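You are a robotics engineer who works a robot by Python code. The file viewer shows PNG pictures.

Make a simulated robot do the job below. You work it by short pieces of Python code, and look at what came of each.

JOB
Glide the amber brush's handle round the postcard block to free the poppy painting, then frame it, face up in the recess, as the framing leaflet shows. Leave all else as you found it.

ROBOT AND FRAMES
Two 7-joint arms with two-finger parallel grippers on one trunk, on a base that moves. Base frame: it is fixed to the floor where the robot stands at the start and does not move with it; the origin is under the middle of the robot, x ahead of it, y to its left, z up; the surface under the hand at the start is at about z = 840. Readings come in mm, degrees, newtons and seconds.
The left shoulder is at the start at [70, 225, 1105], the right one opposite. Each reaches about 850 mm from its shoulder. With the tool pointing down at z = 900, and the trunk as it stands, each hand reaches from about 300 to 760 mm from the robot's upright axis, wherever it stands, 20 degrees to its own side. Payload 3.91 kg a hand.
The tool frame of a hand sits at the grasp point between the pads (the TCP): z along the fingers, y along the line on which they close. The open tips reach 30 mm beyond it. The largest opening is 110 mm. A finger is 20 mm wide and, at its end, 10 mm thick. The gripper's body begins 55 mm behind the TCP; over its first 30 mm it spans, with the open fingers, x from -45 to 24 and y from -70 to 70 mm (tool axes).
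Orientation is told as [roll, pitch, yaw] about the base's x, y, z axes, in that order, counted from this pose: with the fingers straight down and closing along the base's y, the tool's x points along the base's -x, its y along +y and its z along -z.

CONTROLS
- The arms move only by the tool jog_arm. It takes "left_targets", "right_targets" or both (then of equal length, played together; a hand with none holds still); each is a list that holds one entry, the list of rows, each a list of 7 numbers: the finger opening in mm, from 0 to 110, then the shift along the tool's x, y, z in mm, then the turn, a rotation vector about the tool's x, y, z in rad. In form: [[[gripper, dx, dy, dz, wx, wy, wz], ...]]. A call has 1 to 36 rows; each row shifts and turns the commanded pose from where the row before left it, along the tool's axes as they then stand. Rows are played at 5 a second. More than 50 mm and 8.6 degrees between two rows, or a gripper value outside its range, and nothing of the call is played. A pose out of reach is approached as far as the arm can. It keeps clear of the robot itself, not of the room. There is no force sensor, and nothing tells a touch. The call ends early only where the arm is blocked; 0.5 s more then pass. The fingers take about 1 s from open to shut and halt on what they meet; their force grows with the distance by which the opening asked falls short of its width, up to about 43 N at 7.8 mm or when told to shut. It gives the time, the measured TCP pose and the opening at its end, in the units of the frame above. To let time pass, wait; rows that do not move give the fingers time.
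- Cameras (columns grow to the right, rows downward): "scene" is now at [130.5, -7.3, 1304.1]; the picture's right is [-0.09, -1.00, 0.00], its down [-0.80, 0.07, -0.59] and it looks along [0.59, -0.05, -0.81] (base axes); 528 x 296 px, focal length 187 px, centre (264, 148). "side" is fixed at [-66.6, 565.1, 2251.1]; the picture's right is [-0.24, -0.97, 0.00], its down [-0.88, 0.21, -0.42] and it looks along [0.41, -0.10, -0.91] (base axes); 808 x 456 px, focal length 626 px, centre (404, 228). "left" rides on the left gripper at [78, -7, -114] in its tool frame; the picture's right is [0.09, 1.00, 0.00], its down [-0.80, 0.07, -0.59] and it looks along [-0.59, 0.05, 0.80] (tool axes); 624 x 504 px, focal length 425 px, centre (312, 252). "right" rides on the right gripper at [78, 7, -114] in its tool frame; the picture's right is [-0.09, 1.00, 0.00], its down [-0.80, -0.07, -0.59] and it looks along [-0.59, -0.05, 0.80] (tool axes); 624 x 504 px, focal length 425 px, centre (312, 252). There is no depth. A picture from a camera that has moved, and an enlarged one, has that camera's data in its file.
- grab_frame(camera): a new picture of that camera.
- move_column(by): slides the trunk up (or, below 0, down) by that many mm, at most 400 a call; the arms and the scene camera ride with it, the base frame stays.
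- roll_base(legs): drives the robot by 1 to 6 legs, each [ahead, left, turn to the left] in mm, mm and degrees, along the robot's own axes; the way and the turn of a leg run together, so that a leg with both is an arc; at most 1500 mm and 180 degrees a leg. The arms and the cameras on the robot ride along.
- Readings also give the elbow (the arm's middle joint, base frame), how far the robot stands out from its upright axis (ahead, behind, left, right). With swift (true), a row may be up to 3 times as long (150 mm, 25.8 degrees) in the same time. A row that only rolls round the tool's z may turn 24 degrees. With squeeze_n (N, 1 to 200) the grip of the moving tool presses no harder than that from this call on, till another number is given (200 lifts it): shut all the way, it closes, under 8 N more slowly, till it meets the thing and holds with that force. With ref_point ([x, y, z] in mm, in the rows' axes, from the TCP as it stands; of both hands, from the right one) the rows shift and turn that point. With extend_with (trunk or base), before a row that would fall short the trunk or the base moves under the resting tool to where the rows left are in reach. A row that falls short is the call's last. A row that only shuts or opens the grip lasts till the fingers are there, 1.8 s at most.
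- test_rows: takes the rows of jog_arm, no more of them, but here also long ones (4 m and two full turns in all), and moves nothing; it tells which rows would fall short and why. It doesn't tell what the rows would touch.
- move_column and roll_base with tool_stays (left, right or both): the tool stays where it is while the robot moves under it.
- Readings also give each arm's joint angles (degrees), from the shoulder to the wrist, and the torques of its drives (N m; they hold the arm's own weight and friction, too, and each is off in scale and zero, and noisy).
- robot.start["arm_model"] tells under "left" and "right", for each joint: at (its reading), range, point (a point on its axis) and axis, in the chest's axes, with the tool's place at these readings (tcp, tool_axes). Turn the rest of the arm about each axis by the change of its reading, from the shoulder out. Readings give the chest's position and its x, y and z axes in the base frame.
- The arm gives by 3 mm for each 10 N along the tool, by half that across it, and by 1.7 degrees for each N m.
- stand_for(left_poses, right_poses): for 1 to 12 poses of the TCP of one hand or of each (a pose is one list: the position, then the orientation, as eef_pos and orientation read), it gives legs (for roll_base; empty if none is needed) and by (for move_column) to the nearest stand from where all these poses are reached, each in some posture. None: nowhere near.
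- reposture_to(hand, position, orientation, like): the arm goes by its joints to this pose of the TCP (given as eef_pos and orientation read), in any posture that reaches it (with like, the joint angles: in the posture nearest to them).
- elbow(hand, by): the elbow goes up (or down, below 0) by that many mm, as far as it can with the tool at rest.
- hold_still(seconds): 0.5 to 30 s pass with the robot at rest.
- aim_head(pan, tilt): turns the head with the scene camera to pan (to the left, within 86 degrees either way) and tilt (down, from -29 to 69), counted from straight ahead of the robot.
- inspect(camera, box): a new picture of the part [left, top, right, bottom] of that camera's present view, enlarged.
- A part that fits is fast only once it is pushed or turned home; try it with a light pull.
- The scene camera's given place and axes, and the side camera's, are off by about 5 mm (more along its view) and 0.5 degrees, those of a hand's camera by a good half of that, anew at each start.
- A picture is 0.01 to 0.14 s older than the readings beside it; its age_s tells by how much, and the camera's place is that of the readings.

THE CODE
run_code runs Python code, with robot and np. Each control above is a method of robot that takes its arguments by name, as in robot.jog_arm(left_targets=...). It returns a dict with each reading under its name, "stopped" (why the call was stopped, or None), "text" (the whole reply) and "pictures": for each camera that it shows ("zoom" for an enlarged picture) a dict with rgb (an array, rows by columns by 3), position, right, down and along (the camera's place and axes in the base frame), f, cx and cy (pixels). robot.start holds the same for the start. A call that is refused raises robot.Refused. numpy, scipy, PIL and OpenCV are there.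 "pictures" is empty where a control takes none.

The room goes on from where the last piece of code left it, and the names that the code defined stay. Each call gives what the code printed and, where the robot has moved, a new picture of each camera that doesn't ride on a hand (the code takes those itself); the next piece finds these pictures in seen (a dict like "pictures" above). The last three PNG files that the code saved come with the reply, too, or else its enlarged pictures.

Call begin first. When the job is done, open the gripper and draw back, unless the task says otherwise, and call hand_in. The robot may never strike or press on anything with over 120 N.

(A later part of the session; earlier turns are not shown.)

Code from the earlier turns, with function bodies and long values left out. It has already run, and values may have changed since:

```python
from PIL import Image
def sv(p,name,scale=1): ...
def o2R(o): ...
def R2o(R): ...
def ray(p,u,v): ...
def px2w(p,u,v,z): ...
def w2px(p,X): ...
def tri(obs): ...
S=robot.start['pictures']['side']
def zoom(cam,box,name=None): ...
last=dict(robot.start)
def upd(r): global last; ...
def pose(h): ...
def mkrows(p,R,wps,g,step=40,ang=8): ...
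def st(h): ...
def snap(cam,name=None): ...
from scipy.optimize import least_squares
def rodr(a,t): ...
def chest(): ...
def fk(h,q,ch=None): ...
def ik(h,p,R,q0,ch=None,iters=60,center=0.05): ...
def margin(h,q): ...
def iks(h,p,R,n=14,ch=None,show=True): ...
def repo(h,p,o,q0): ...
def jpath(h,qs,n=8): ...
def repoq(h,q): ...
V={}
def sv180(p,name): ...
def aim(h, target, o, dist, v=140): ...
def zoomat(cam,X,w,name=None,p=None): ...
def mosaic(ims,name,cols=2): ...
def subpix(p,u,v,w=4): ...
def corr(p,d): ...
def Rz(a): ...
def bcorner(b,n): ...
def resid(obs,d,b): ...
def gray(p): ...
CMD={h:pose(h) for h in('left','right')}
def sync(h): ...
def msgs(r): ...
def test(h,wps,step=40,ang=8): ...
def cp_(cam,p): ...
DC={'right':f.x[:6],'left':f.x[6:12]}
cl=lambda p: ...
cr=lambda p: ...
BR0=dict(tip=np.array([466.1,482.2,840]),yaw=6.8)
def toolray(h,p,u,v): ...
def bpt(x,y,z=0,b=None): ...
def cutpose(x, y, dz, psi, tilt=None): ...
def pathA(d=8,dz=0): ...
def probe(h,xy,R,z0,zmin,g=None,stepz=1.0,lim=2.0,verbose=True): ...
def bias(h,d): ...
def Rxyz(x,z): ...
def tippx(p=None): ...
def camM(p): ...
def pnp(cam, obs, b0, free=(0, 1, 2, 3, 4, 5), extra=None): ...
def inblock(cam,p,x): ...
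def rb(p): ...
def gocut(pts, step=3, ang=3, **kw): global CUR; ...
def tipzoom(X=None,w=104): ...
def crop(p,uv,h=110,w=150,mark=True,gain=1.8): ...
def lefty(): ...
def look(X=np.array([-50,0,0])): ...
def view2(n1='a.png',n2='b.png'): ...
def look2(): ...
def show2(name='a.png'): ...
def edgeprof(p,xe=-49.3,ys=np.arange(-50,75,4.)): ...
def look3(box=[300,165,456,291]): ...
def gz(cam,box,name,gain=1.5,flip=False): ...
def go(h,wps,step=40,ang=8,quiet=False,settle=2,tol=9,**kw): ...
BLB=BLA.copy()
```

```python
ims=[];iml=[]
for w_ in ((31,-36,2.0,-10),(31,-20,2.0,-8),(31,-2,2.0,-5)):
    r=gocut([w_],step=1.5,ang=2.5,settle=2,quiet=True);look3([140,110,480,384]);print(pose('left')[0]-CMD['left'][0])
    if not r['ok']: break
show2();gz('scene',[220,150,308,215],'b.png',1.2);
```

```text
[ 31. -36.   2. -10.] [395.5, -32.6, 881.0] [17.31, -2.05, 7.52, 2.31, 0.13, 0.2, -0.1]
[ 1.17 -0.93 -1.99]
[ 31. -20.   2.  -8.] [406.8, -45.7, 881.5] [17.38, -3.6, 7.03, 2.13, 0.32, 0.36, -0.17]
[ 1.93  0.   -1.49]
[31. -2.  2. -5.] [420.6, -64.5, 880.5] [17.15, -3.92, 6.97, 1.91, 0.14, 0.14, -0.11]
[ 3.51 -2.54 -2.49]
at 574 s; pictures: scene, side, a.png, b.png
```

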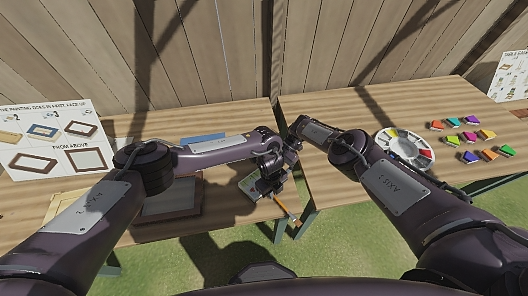

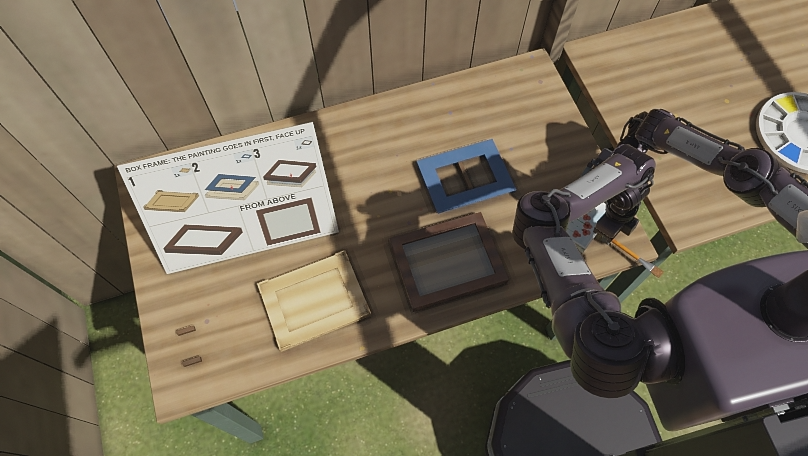

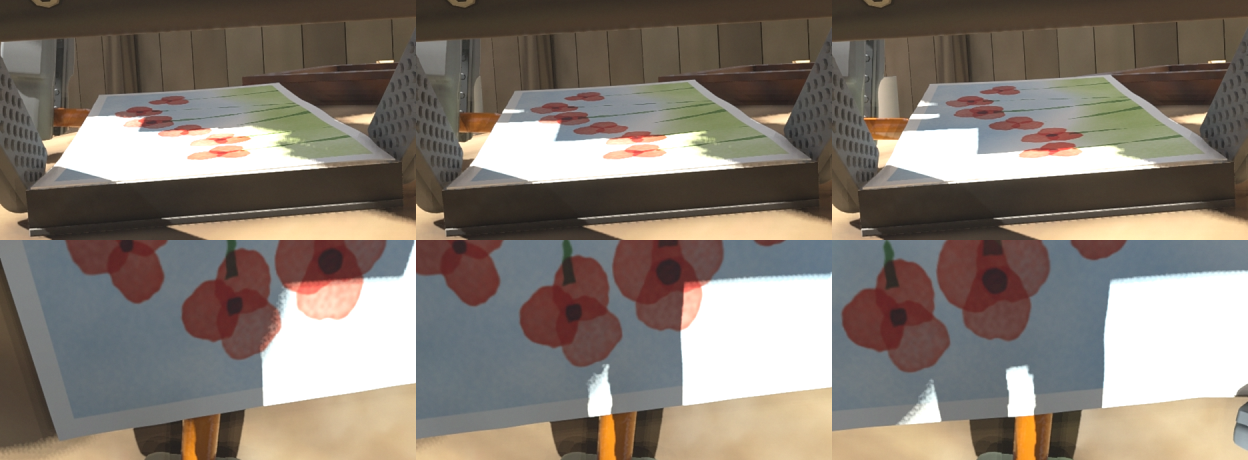

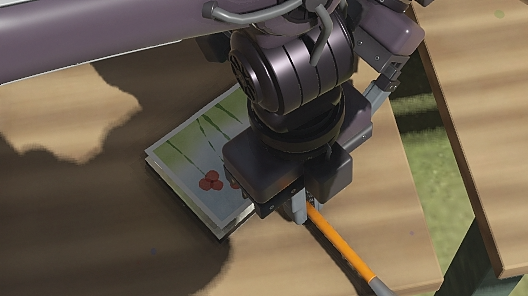

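```python
r=gocut([(31,-10,2.0,-5),(58,-8,2.5,-5)],step=1.8,settle=2,quiet=True)
r=gocut([(60,-8,15,-5)],step=4,settle=1,quiet=True)
P,R=CMD['left']
r=go('left',[(P+[0,10,50],R,0,12),([430,120,1020],[0,0,-120],0,15)],ang=4,settle=3)
gz('right',[130,110,480,393],'a.png',1.1,True);gz('scene',[222,150,310,215],'b.png',1.2);pl=snap('left','c.png')
```

```text
left t 584.7 pos [430.4, 117.3, 1017.9] ori [0.0, -0.1, -119.9] open 7.1 q [97.5, 32.3, -112.4, 107.6, -70.6, 0.5, 44.3] stopped None
   err [ 0.4 -2.7 -2.1] [-0.09  0.05  0.1 ] OK
at 585 s; pictures: scene, side, a.png, b.png, c.png
```

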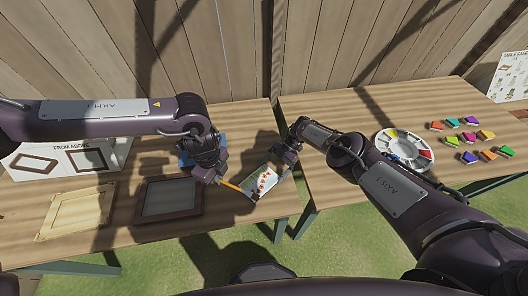

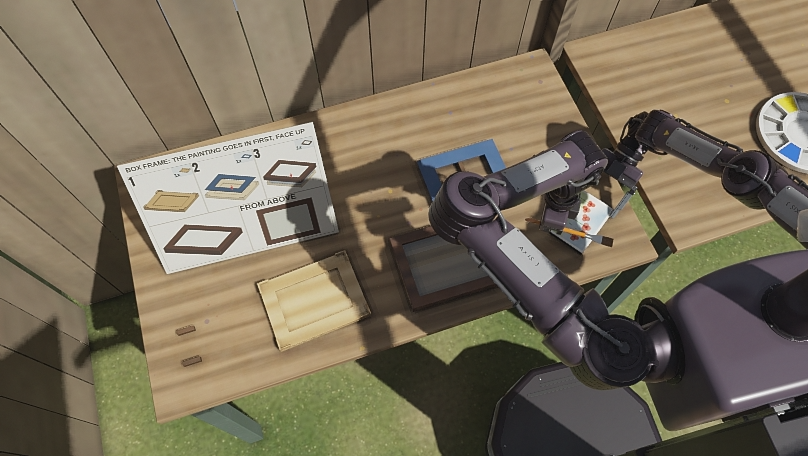

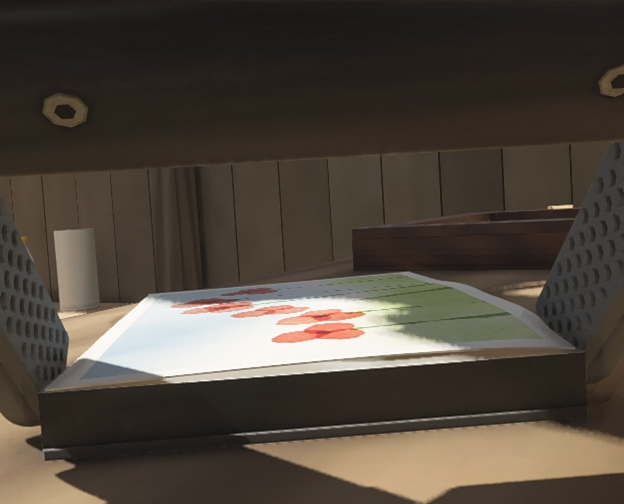

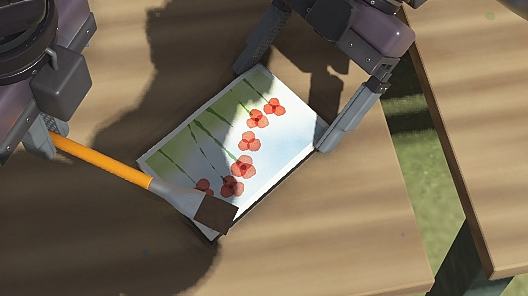

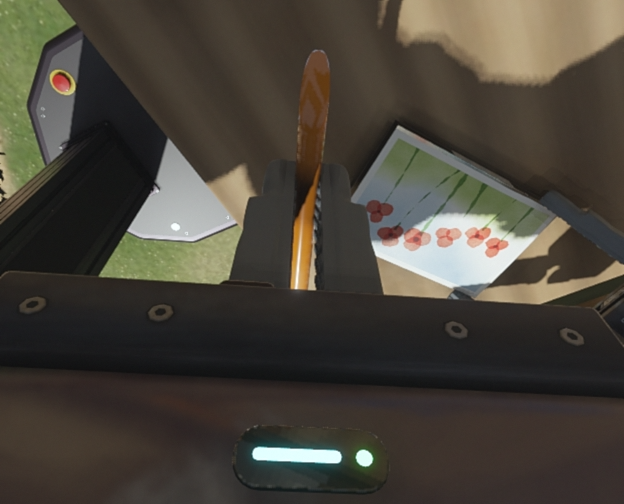

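```python
bias('left',[0.8,-2.2,-2.0])
gp=BR0['tip']+Rz(6.8)@np.array([48,0,0.])
if test('left',[([470,330,1030],[0,0,-50]),([gp[0],gp[1],1020],[0,0,6.8]),([gp[0],gp[1],871],[0,0,6.8])]):
    r=go('left',[([470,330,1030],[0,0,-50],0,15),([gp[0],gp[1],1020],[0,0,6.8],0,15)],ang=4,settle=2)
    pa=snap('left')
    if 6<last['left_opening']<9:
        r=go('left',[([gp[0],gp[1],900],[0,0,6.8],0,15),([gp[0],gp[1],878],[0,0,6.8],0,6)],settle=3)
    pb=snap('left');mosaic([pa['rgb'][:320],pb['rgb'][:320]],'a.png')
```

```text
every row is in reach
left t 592.6 pos [514.0, 486.6, 1019.8] ori [-0.1, 0.0, 6.7] open 7.1 q [95.1, 61.3, -111.5, 68.1, -74.7, 8.5, 104.2] stopped None
   err [ 0.24 -1.28 -0.2 ] [-0.1  -0.01 -0.1 ] OK
left t 595.7 pos [514.0, 487.4, 876.8] ori [-0.1, 0.0, 6.7] open 7.1 q [76.2, 51.3, -114.1, 53.3, -55.9, 12.7, 104.5] stopped None
   err [ 0.24 -0.48 -1.2 ] [-0.1  -0.01 -0.1 ] OK
at 596 s; pictures: scene, side, a.png
```

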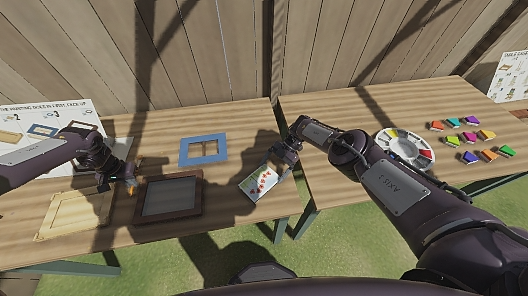

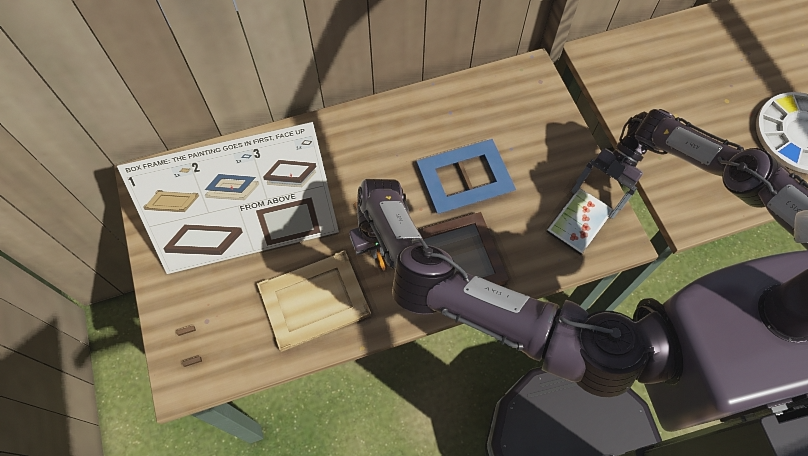

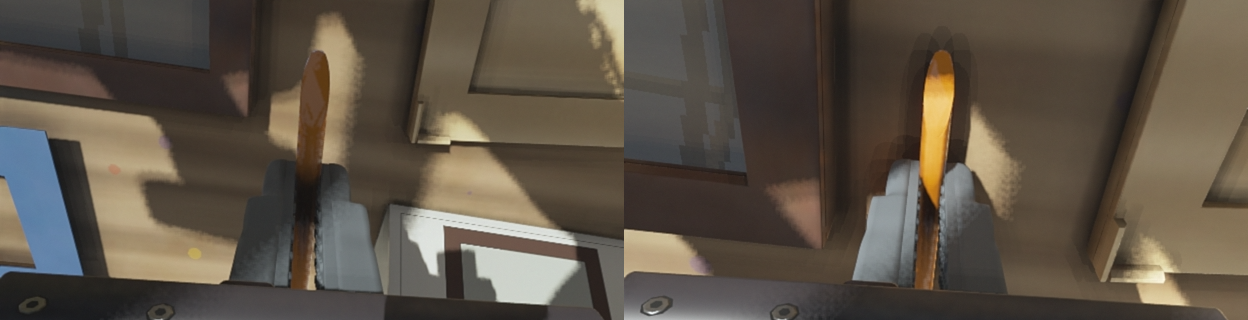

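```python
OBR=[0,0,6.8]
r=go('left',[([gp[0],gp[1],871.3],OBR,0,3)],settle=3)
r=go('left',[([gp[0],gp[1],871.3],OBR,11)],settle=5,quiet=True)
r=go('left',[([gp[0],gp[1],871.3],OBR,24)],settle=4,quiet=True);pa=snap('left')
r=go('left',[([gp[0],gp[1],900],OBR,24,8),([gp[0],gp[1],960],OBR,60,20)],settle=3);pb=snap('left')
mosaic([pa['rgb'][:320],pb['rgb'][:320]],'a.png')
```

```text
left t 597.0 pos [513.9, 487.6, 870.5] ori [-0.1, 0.0, 6.7] open 7.1 q [75.2, 50.5, -114.1, 51.9, -55.2, 13.1, 104.3] stopped None
   err [ 0.14 -0.28 -0.8 ] [-0.1  -0.01 -0.1 ] OK
left t 602.1 pos [513.7, 487.2, 959.8] ori [0.2, -0.1, 7.2] open 60.1 q [87.0, 58.4, -112.1, 64.0, -66.7, 8.8, 105.0] stopped None
   err [-0.06 -0.68 -0.2 ] [ 0.21 -0.07  0.4 ] OK
at 602 s; pictures: scene, side, a.png
```

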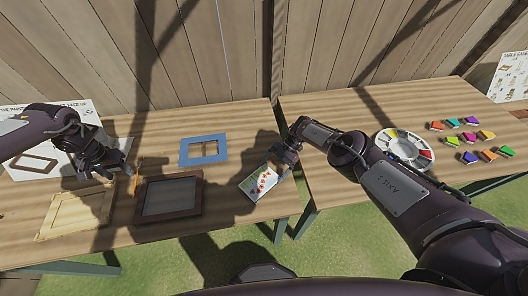

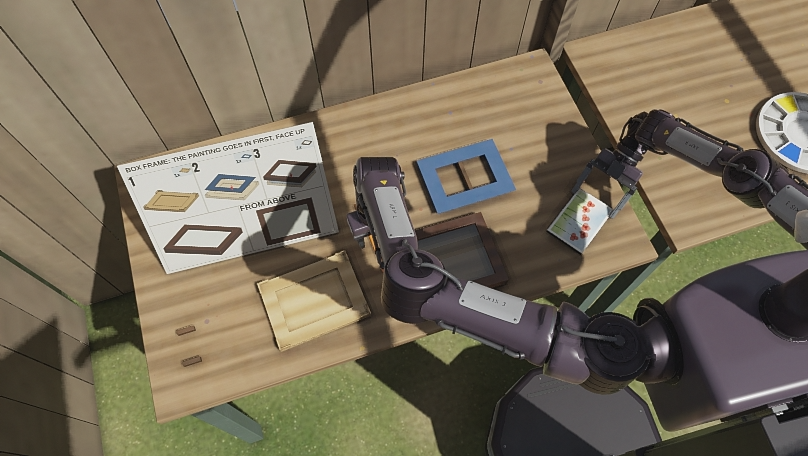

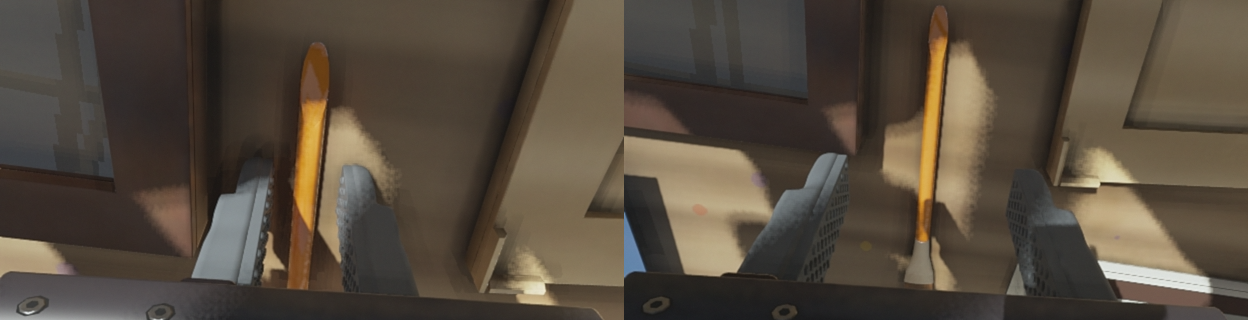

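```python
P,R=CMD['right']
r=go('right',[(P+[0,0,0.7],R,110)],settle=5,quiet=True)
pa=snap('right')
r=go('right',[(P+[2,-3,25],R,110,6),([495,-40,975],[0,0,127.4],110,25)],settle=4)
V['bk5']=snap('right','a.png');q=cr(V['bk5'])
for n in('NR','FR','NL','FL'): print(n,w2px(q,bcorner(BLB,n)))
Image.fromarray(pa['rgb'][:300][::-1,::-1]).save('b.png')
```

```text
right t 608.0 pos [494.3, -40.8, 975.0] ori [-0.3, -0.2, 127.6] open 109.9 q [96.4, 11.8, -120.6, 84.5, -60.7, 8.6, 35.8] stopped None
   err [-0.7 -0.8  0. ] [ 0.34 -0.12  0.2 ] OK
NR [248.44 258.01]
FR [394.3  249.94]
NL [196.06  11.  ]
FL [405.08  -8.16]
at 608 s; pictures: scene, side, a.png, b.png
```

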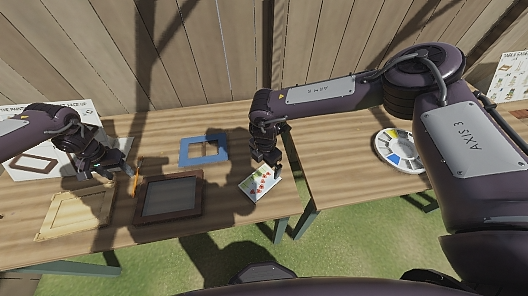

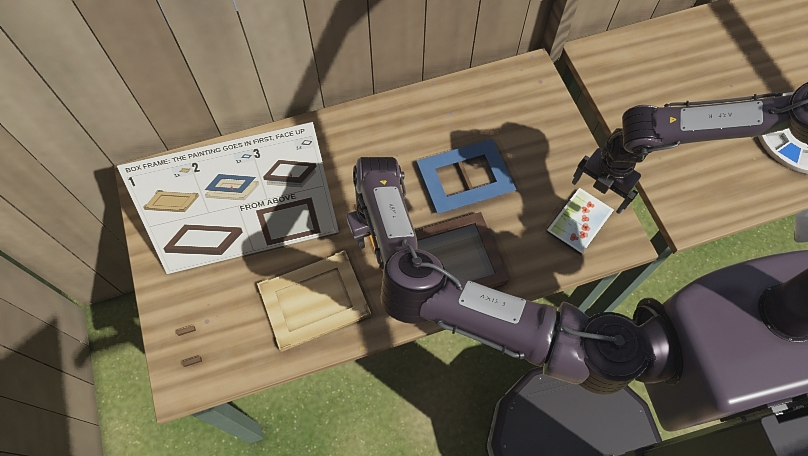

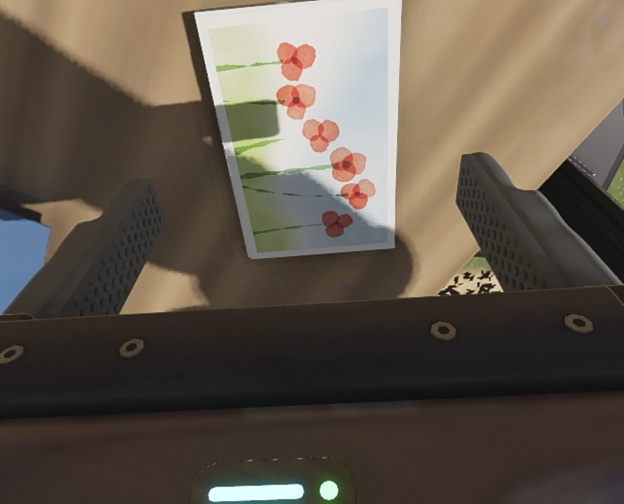

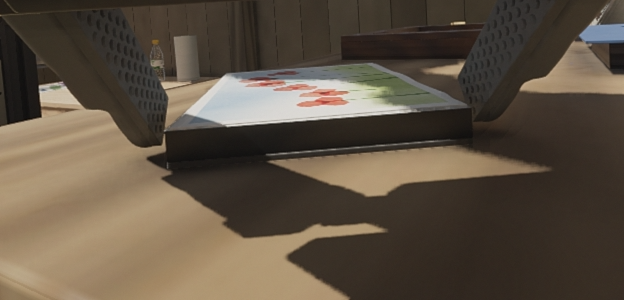

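```python
q=cr(V['bk5']);a1=px2w(q,194,12,851.8);a2=px2w(q,402,-6,851.8);a3=px2w(q,248,258,851.8);print(a1,bpt(-50,75,b=BLB),a3,bpt(-50,-75,b=BLB))
BLH=np.array([481.3,-3.8,852,2.0,100,150,12.4])
g0=bpt(0,-5,b=BLB);g0[2]=874;O0=[0,0,127.3]
r=go('right',[(g0+[0,0,25],O0,110,20),(g0,O0,110,5)],settle=3);pa=snap('right')
r=go('right',[(g0,O0,96.8)],settle=6);pb=snap('right')
if 98<last['right_opening']<101:
    wps=[]
    for k in range(1,11):
        b=BLB+(BLH-BLB)*k/10;g=bpt(0,-5,b=b);g[2]=874.6;wps.append((g,[0,0,b[3]+269.9],96.8))
    r=go('right',wps,ang=5,settle=3);pc=snap('right')
    P,R=CMD['right']
    r=go('right',[(P+[0,0,-0.5],R,110)],settle=5,quiet=True)
    r=go('right',[(P+[0,0,30],R,110,6),([481,-10,985],R,110,20)],settle=4)
    V['bk6']=snap('right','b.png');mosaic([pa['rgb'][:320],pb['rgb'][:320]],'a.png')
```

```text
[567.27 -48.23 851.8 ] [566.57 -49.21 852.  ] [475.68  70.26 851.8 ] [475.47  69.95 852.  ]
right t 610.7 pos [477.9, -16.9, 875.6] ori [-0.3, -0.2, 127.6] open 109.9 q [83.3, 4.3, -124.4, 72.7, -54.1, 3.0, 34.0] stopped None
   err [-0.36 -0.87  1.6 ] [ 0.34 -0.12  0.3 ] OK
right t 612.7 pos [478.7, -16.5, 874.2] ori [-0.2, -0.2, 127.6] open 99.5 q [83.1, 4.1, -124.4, 72.2, -54.2, 3.3, 33.8] stopped None
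   err [ 0.44 -0.47  0.2 ] [ 0.28 -0.04  0.3 ] OK
right t 619.7 pos [480.5, -9.4, 874.3] ori [0.1, 0.5, -88.1] open 99.5 q [84.8, 1.1, -128.6, 71.1, -50.8, 6.6, -107.7] stopped None
   err [-0.97 -0.6  -0.3 ] [ 0.5  -0.08 -0.  ] OK
right t 624.6 pos [481.4, -10.7, 985.0] ori [0.0, 0.5, -88.1] open 109.7 q [98.1, 7.3, -121.4, 85.2, -59.7, 10.4, -103.5] stopped None
   err [ 0.4 -0.7  0. ] [0.5  0.02 0.  ] OK
at 625 s; pictures: scene, side, b.png, a.png
```

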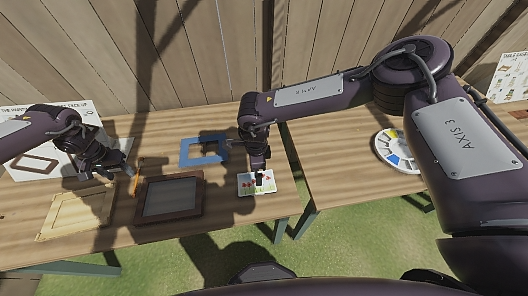

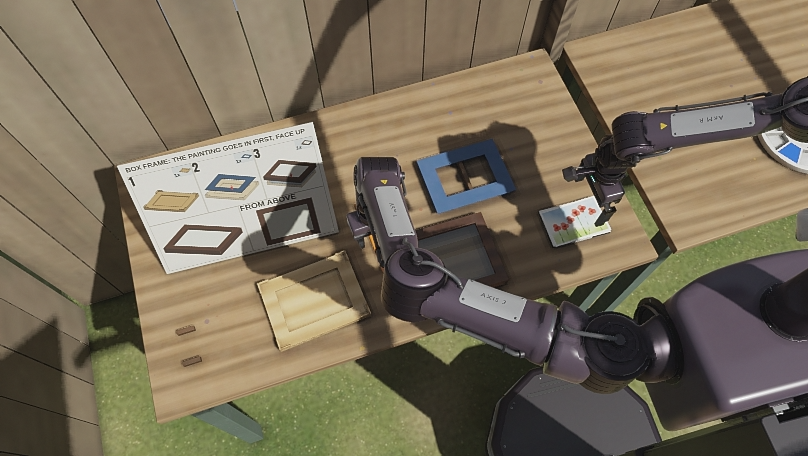

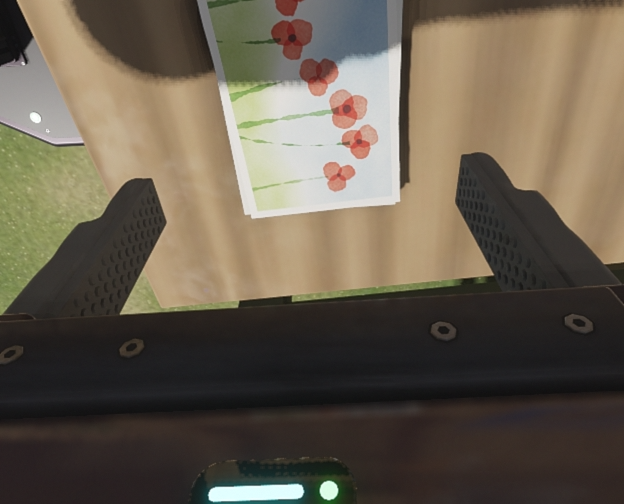

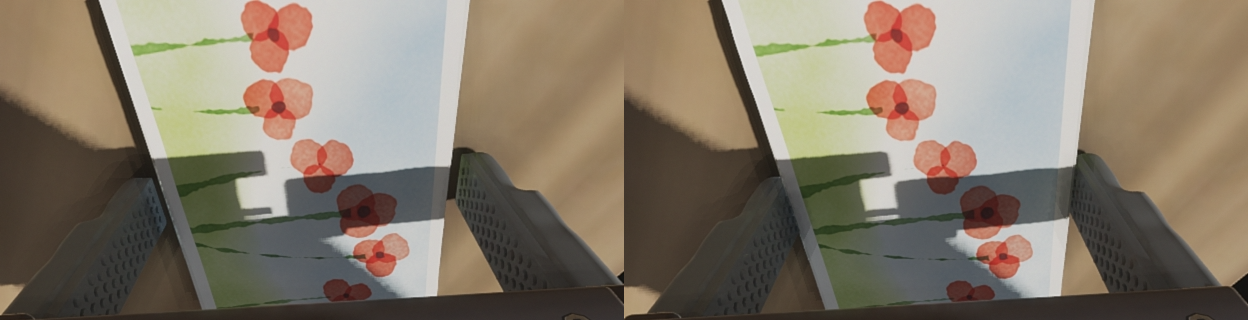

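```python
gz('right',[225,140,425,302],'a.png',1.0)
BL=BLH.copy()
r=go('right',[([480,-60,990],[0,0,180],110,30),([480,-130,960],[0,-20,92],110,30),([484,-130,895],[0,-50,92],110,20)],settle=4)
gz('right',[150,60,470,318],'b.png',1.1,True);gz('scene',[222,155,295,210],'c.png',1.1);
```

```text
right t 631.1 pos [483.7, -130.0, 893.2] ori [-0.2, -50.2, 92.6] open 109.7 q [54.6, 45.7, -87.6, 74.6, -41.1, 29.9, 23.8] stopped None
   err [-0.3  0.  -1.8] [ 0.2  -0.12  0.45] OK
at 631 s; pictures: scene, side, a.png, b.png, c.png
```

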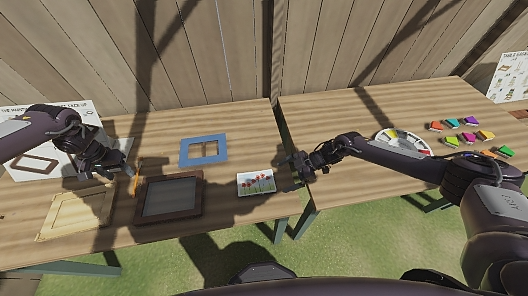

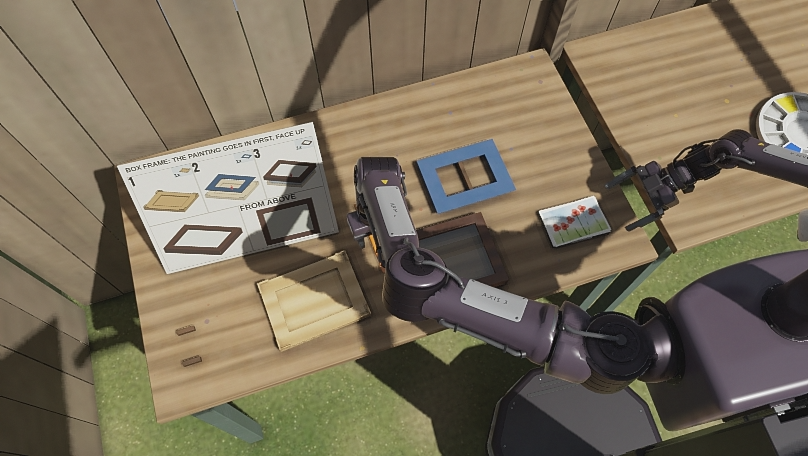

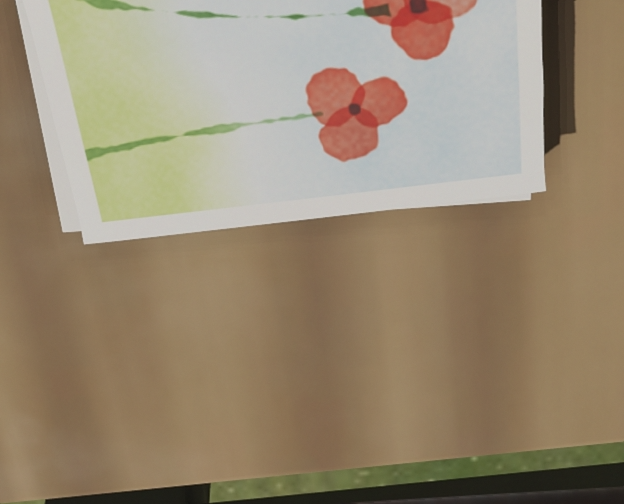

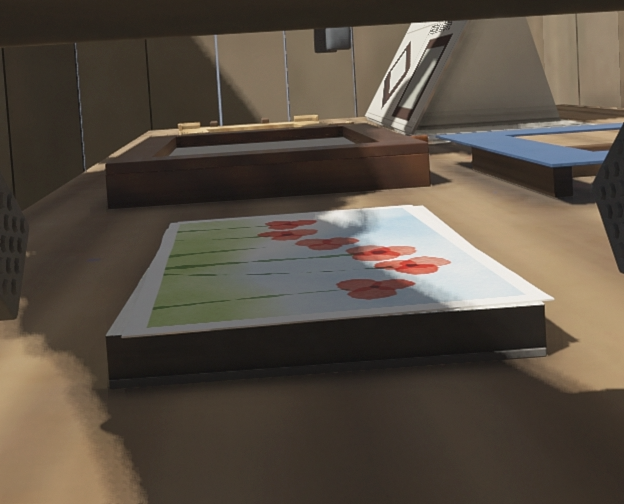

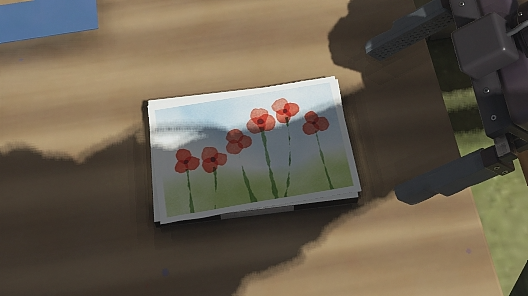

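```python
r=go('right',[([470,-180,980],[0,-20,92],110,30),([440,-260,1040],[0,0,92],110,30)],quiet=True)
r=go('left',[([480,420,1020],[0,0,-30],110,30),([440,330,1040],[0,0,-90],110,30)],quiet=True)
def roll(legs):
    r=upd(robot.roll_base(legs=legs));print(msgs(r),r['stopped'],r['robot x, y, heading'])
    upd(robot.hold_still(seconds=0.6));sync('left');sync('right');st('left');st('right')
roll([[0,150,0]])
```

```text
[] None [-0.2, 150.3, 0.2]
left t 639.8 pos [438.1, 475.9, 1040.0] ori [0.0, 0.2, -89.7] open 109.9 q [100.4, 65.4, -113.6, 106.4, -75.2, 0.0, 40.5] stopped None
right t 639.8 pos [441.7, -112.6, 1039.4] ori [-0.1, -0.1, 92.2] open 109.7 q [90.4, 57.9, -101.3, 108.1, -79.2, -3.3, 47.6] stopped None
at 640 s; pictures: scene, side
```

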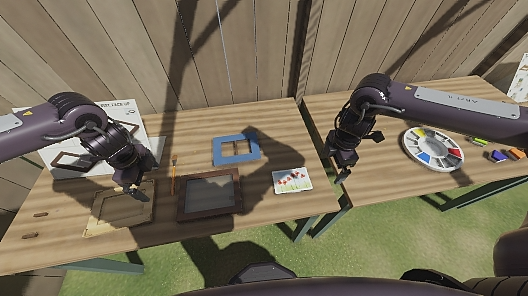

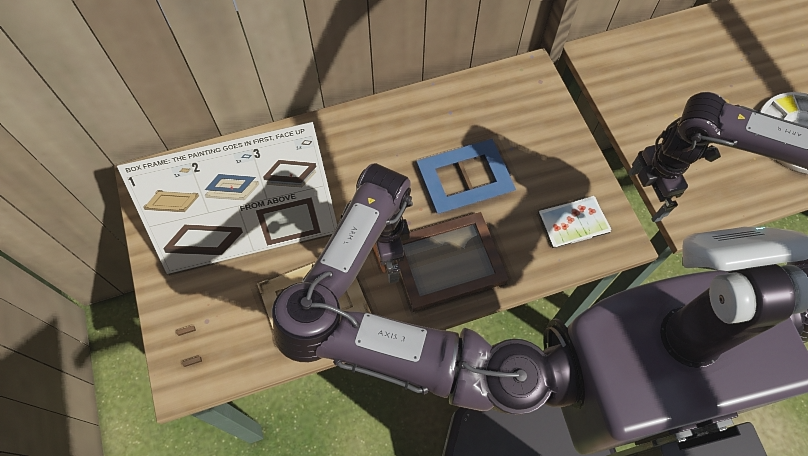

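```python
print(px2w(S,167,274,840),px2w(S,338,235,840))
BC=np.array([438,661,850.])
VB=[]
for o,d,v in (([0,0,-81.4],330,150),([0,0,8.6],330,150),([0,0,-171.4],330,150)):
    p=aim('left',BC,o,d,v=v);print(p)
    if o[2]==-171.4: go('left',[(p,[0,0,-81.4])],quiet=True,settle=0)
    if not test('left',[(p,o)]): continue
    r=go('left',[(p,o)],step=30,settle=4)
    if not r['ok']: break
    VB.append(snap('left'))
for p,n in zip(VB,'abc'): sv(p,n+'.png')
```

```text
[581.62 992.5  840.  ] [585.2  574.02 840.  ]
[ 426.79  710.29 1039.8 ]
every row is in reach
left t 643.0 pos [427.7, 710.4, 1040.4] ori [-0.1, 0.0, -81.3] open 109.9 q [100.7, 78.8, -113.1, 75.7, -78.1, 5.1, 5.8] stopped None
   err [0.91 0.11 0.6 ] [-0.02  0.1   0.1 ] OK
[ 388.71  649.79 1039.8 ]
every row is in reach
left t 646.3 pos [390.0, 652.1, 1039.8] ori [0.0, 0.2, 8.7] open 109.9 q [93.7, 87.0, -103.5, 95.2, -80.2, -0.6, 106.9] stopped None
   err [ 1.29  2.31 -0.  ] [-0.03  0.2   0.1 ] OK
[ 487.29  672.21 1039.8 ]
every row is in reach
left t 652.5 pos [489.2, 671.1, 1040.6] ori [0.0, 0.0, -171.1] open 109.9 q [100.4, 66.0, -117.9, 68.9, -74.1, 10.4, -77.8] stopped None
   err [ 1.91 -1.11  0.8 ] [0.  0.  0.3] OK
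at 653 s; pictures: scene, side, a.png, b.png, c.png
```

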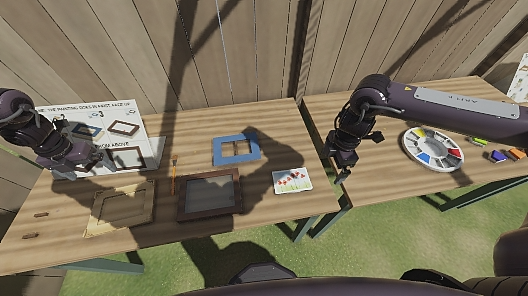

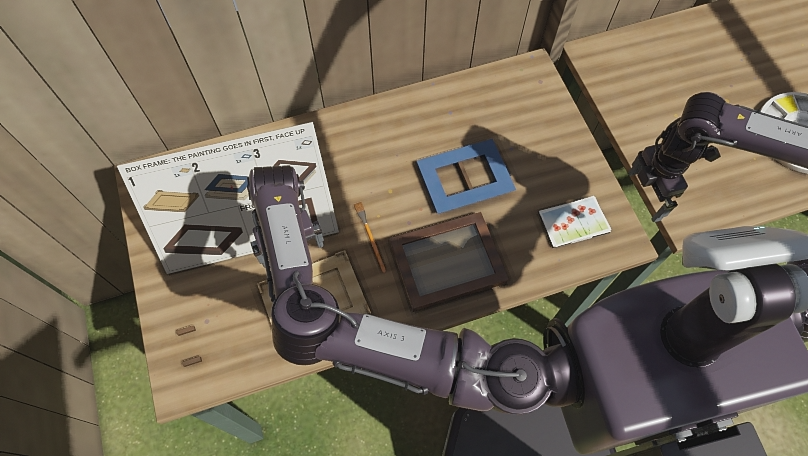

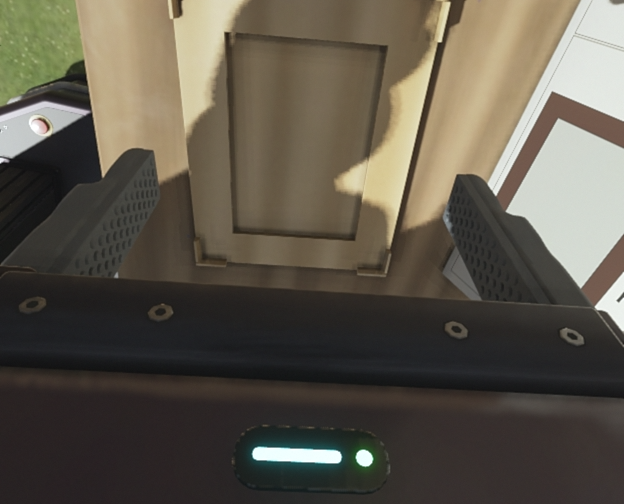

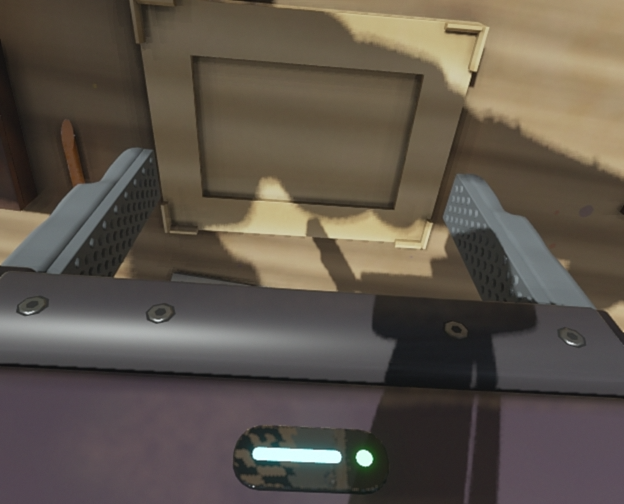

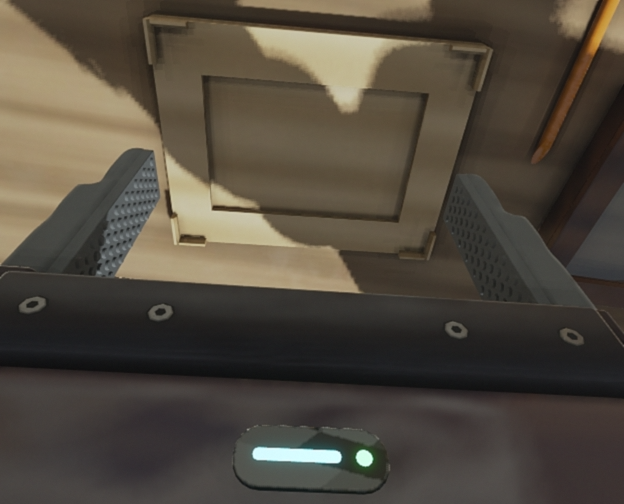

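```python
def fitrect(obs,b0,cam='left',fix={}):
    idx=[i for i in range(6) if i not in fix]
    def mk(v):
        b=np.array(list(b0[:6])+[0.]);b[idx]=v
        for k,x in fix.items(): b[k]=x
        return b
    f=least_squares(lambda v:resid(obs,DC[cam],mk(v)),np.array(b0[:6],float)[idx]);return mk(f.x),f.fun.reshape(-1,2)
ob=[(VB[0],'NL',225,32),(VB[0],'FL',387,45),(VB[0],'NR',234,233),(VB[0],'FR',355,240),(VB[1],'NR',191,55),(VB[1],'NL',424,74),(VB[1],'FR',202,196),(VB[1],'FL',394,209),(VB[2],'FL',202,75),(VB[2],'FR',429,93),(VB[2],'NL',212,210),(VB[2],'NR',398,222)]
ob=[(p,n,*subpix(p,u,v,3)) for p,n,u,v in ob]
REC,res=fitrect(ob,[438,661,850,8.6,105,155]);print(REC,res.T)
zc=[zoom('left',b) for b in ([125,0,229,84],[410,20,514,104],[150,185,254,269],[360,190,464,274])];mosaic([np.clip(z['rgb']*1.3,0,255).astype(np.uint8) for z in zc],'a.png')
o=[0,-40,8.6];tg=bpt(-60,-60,b=REC);p=aim('left',tg,o,190,v=130);print(p)
if p[2]>895 and test('left',[([420,640,1020],[0,0,-81]),([380,620,1000],[0,-10,8.6]),(p,o)]):
    r=go('left',[([420,640,1020],[0,0,-81]),([380,620,1000],[0,-10,8.6]),(p,o)],step=25,settle=4);V['bs_low']=snap('left','b.png')
    V['bs_lowz']=zoomat('left',bpt(-85,-110,b=REC),140,'c.png')
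```

```text
[433.54 658.1  852.81   9.26 105.53 155.33   0.  ] [[-0.22 -0.56 -0.6  -0.57  0.78  1.11  1.15  0.78  1.78  0.99  1.29  1.5 ]
 [-0.9  -0.17 -0.47 -0.08  0.28  0.32  0.67  0.81  0.09  0.04 -0.06 -0.22]]
[352.02 585.92 909.45]
every row is in reach
left t 659.2 pos [352.2, 585.8, 907.4] ori [-0.3, -40.1, 8.9] open 109.9 q [61.9, 95.6, -125.5, 115.4, 15.0, -24.9, 88.3] stopped None
   err [ 0.18 -0.12 -2.05] [-0.21 -0.13  0.11] OK
at 659 s; pictures: scene, side, a.png, b.png, c.png
```

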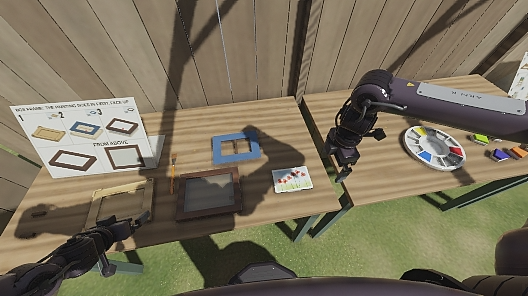

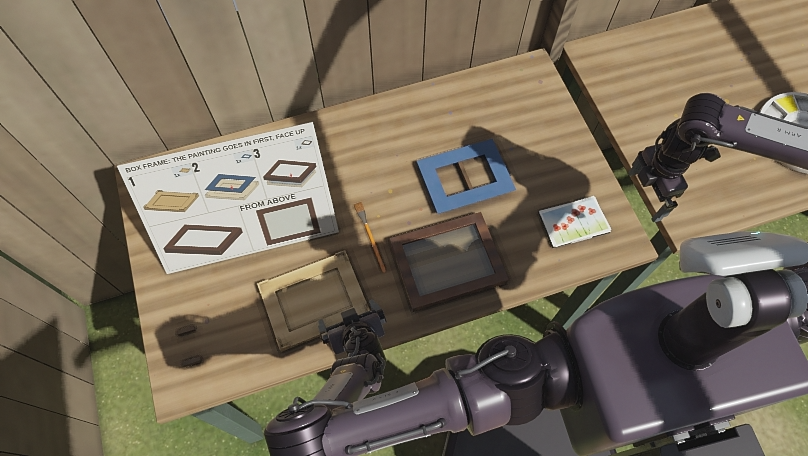

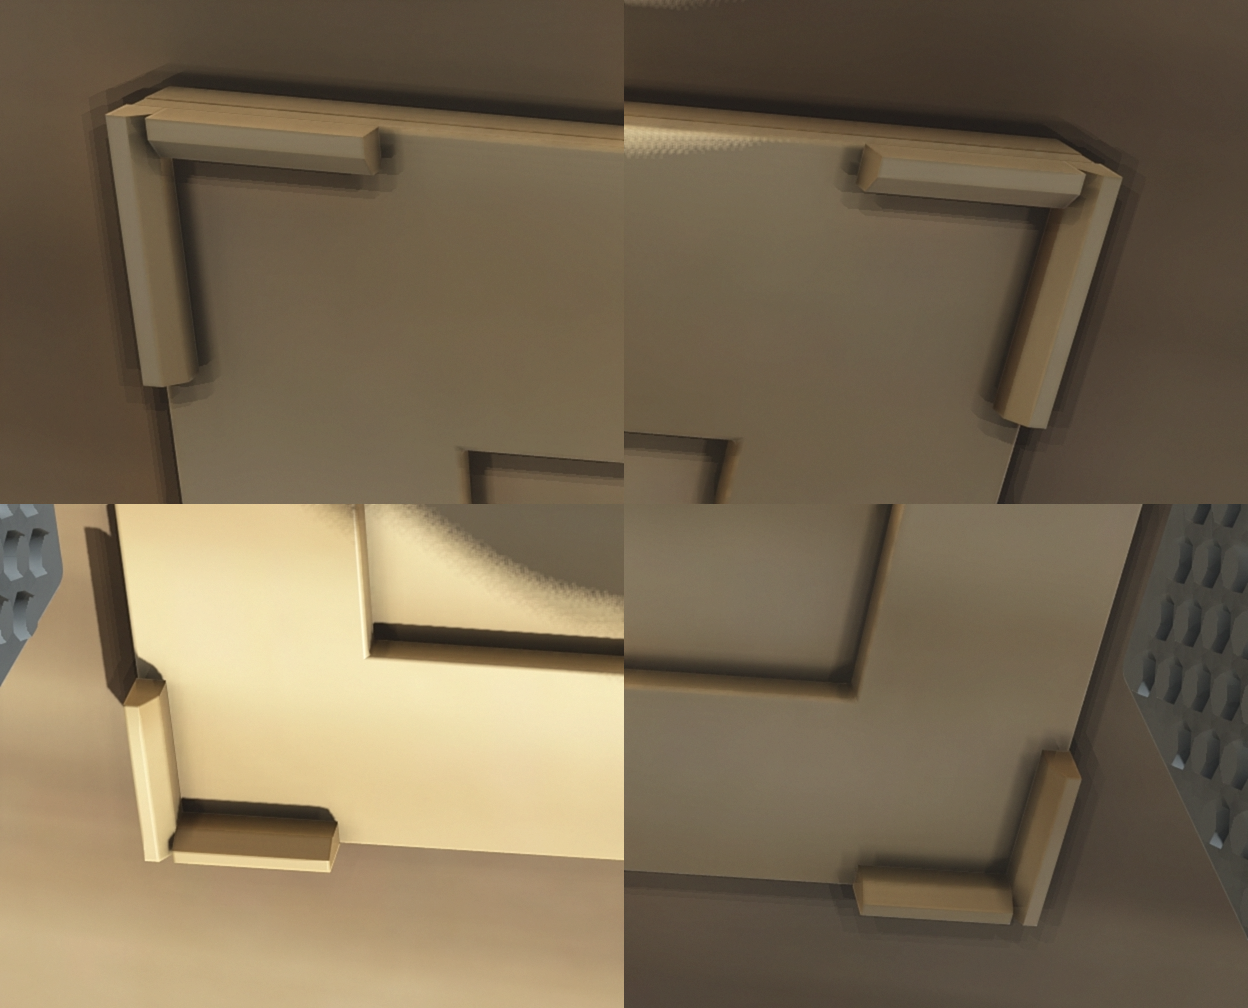

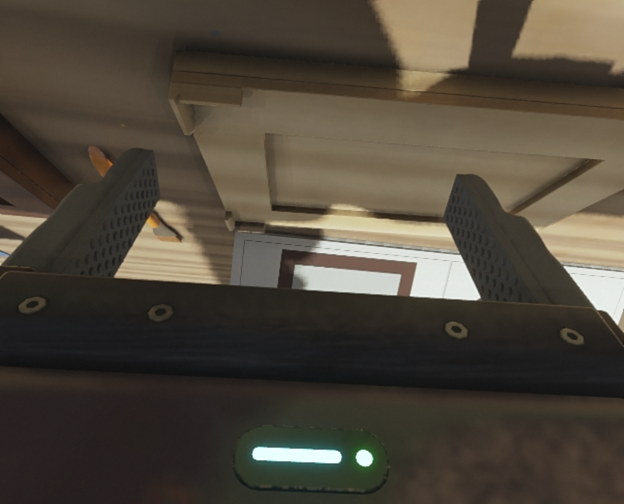

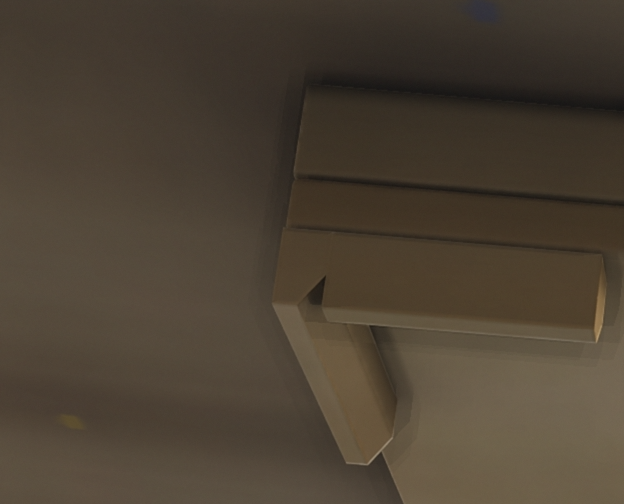

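```python
r=go('right',[([440,-230,1040],[0,0,92],110,30)],quiet=True)
r=go('left',[([380,590,1000],[0,-10,0],110,25),([450,330,1020],[0,0,-88],110,30),([481,15,1000],[0,0,-88],110,30)],settle=4)
V['sh1']=snap('left','a.png');V['sh1z']=zoomat('left',[481,-4,852],330,'b.png')
```

```text
left t 667.9 pos [485.5, 17.3, 1001.2] ori [0.0, -0.3, -87.7] open 109.9 q [89.1, -17.9, -112.4, 53.2, -71.1, 12.1, 75.5] stopped None
   err [4.5 2.3 1.2] [-0.3  -0.01  0.3 ] OK
at 668 s; pictures: scene, side, a.png, b.png
```

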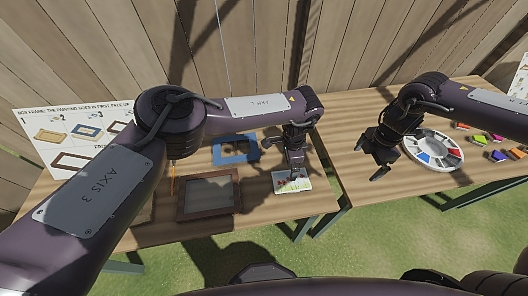

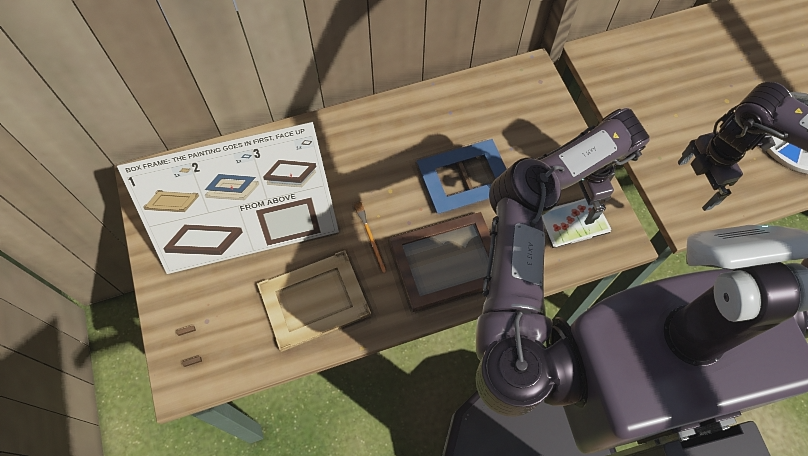

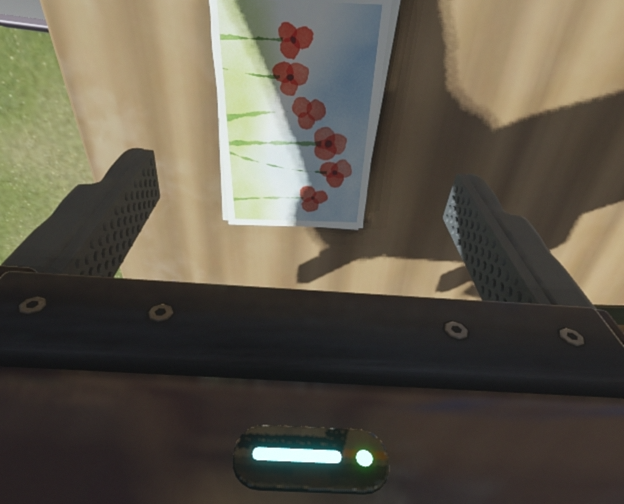

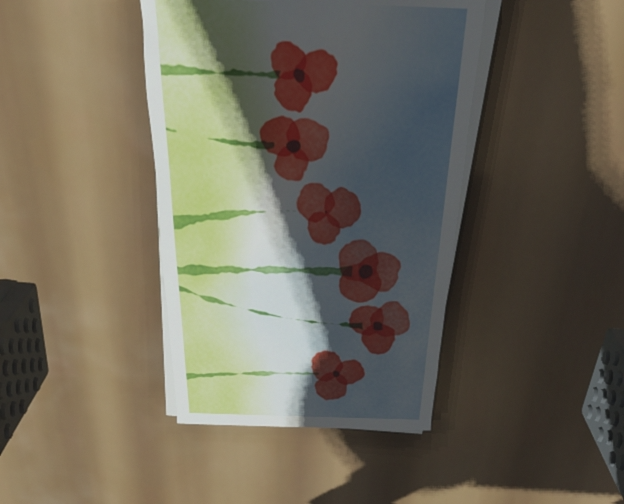

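```python
q=cl(V['sh1z'])
sNR=px2w(q,177,423,852.4);sFR=px2w(q,431,430,852.4);pNR=px2w(q,167,415,852);pFR=px2w(q,422,433,852);iFR=px2w(q,421,419,852.4);iFL=px2w(q,467,8,852.4)
print(sNR,sFR,pNR,pFR,iFR,iFL)
ya=np.degrees(np.arctan2(-(iFL-iFR)[0],(iFL-iFR)[1]));c=(sNR+sFR)/2+Rz(ya)@[0,74.3,0];SH=np.array([c[0],c[1],852.4,ya,98.6,148.6,0]);print(SH,np.linalg.norm(sNR-sFR))
bias('left',[3,1.5,0.5])
OS=[0,0,ya-90];pp=bpt(0,-6,b=SH)
if test('left',[([pp[0],pp[1],900],OS),([pp[0],pp[1],880],OS)]):
    r=go('left',[([pp[0],pp[1],910],OS,85,20),([pp[0],pp[1],890],OS,85,8)],settle=4);snap('left','a.png')
```

```text
[439.34 -82.32 852.4 ] [537.59 -73.27 852.4 ] [435.43 -79.39 852.  ] [534.46 -75.33 852.  ] [532.79 -68.78 852.4 ] [520.2  68.4 852.4]
[481.68  -3.8  852.4    5.24  98.6  148.6    0.  ] 98.6634217268469
left hand would fall short: row 1, 2, 3, 4 (row 1: the arm would meet the robot's body; short by 7.0 mm and 0.0 degrees; no clear posture reaches the last pose from here; it does with the base 0.0 mm ahead and -100.0 to the left; it does with the tool turned by [-10.0, -12.0, 0.0] degrees about the base axes; with extend_with the robot looks for a place from which the rows are in reach)
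at 668 s; pictures: scene, side
```

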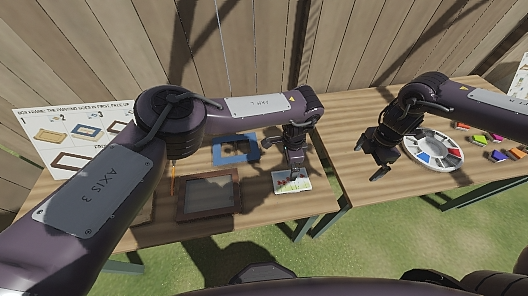

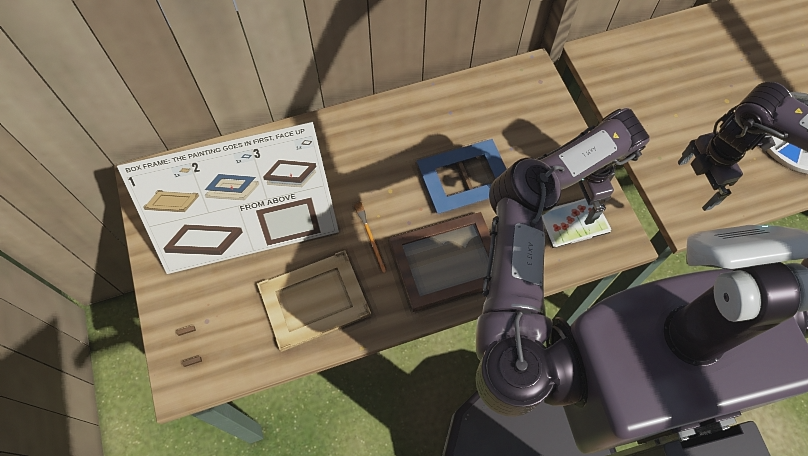

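```python
r=go('left',[([470,280,1020],[0,0,-88],110,30)],settle=2)
OS=[0,0,ya+90];pp=bpt(0,-6,b=SH)
if test('right',[([pp[0],pp[1],960],OS),([pp[0],pp[1],880],OS),([pp[0]-3,pp[1]+62,880],OS)]):
    r=go('right',[([pp[0],pp[1]-40,980],OS,85,25),([pp[0],pp[1],910],OS,85,20),([pp[0],pp[1],890],OS,85,8)],settle=4);snap('right','a.png')
```

```text
left t 670.4 pos [469.1, 278.1, 1021.2] ori [0.0, -0.1, -88.0] open 109.9 q [99.9, 31.0, -116.8, 100.5, -67.0, 4.4, 70.5] stopped None
   err [-0.9 -1.9  1.2] [-0.1 -0.  -0. ] OK
every row is in reach
right t 675.2 pos [484.5, -9.3, 890.9] ori [-0.1, -0.1, 95.5] open 84.9 q [79.6, 29.9, -113.9, 83.3, -59.8, -6.0, 48.3] stopped None
   err [2.28 0.48 0.9 ] [ 0.11 -0.09  0.26] OK
at 675 s; pictures: scene, side, a.png
```

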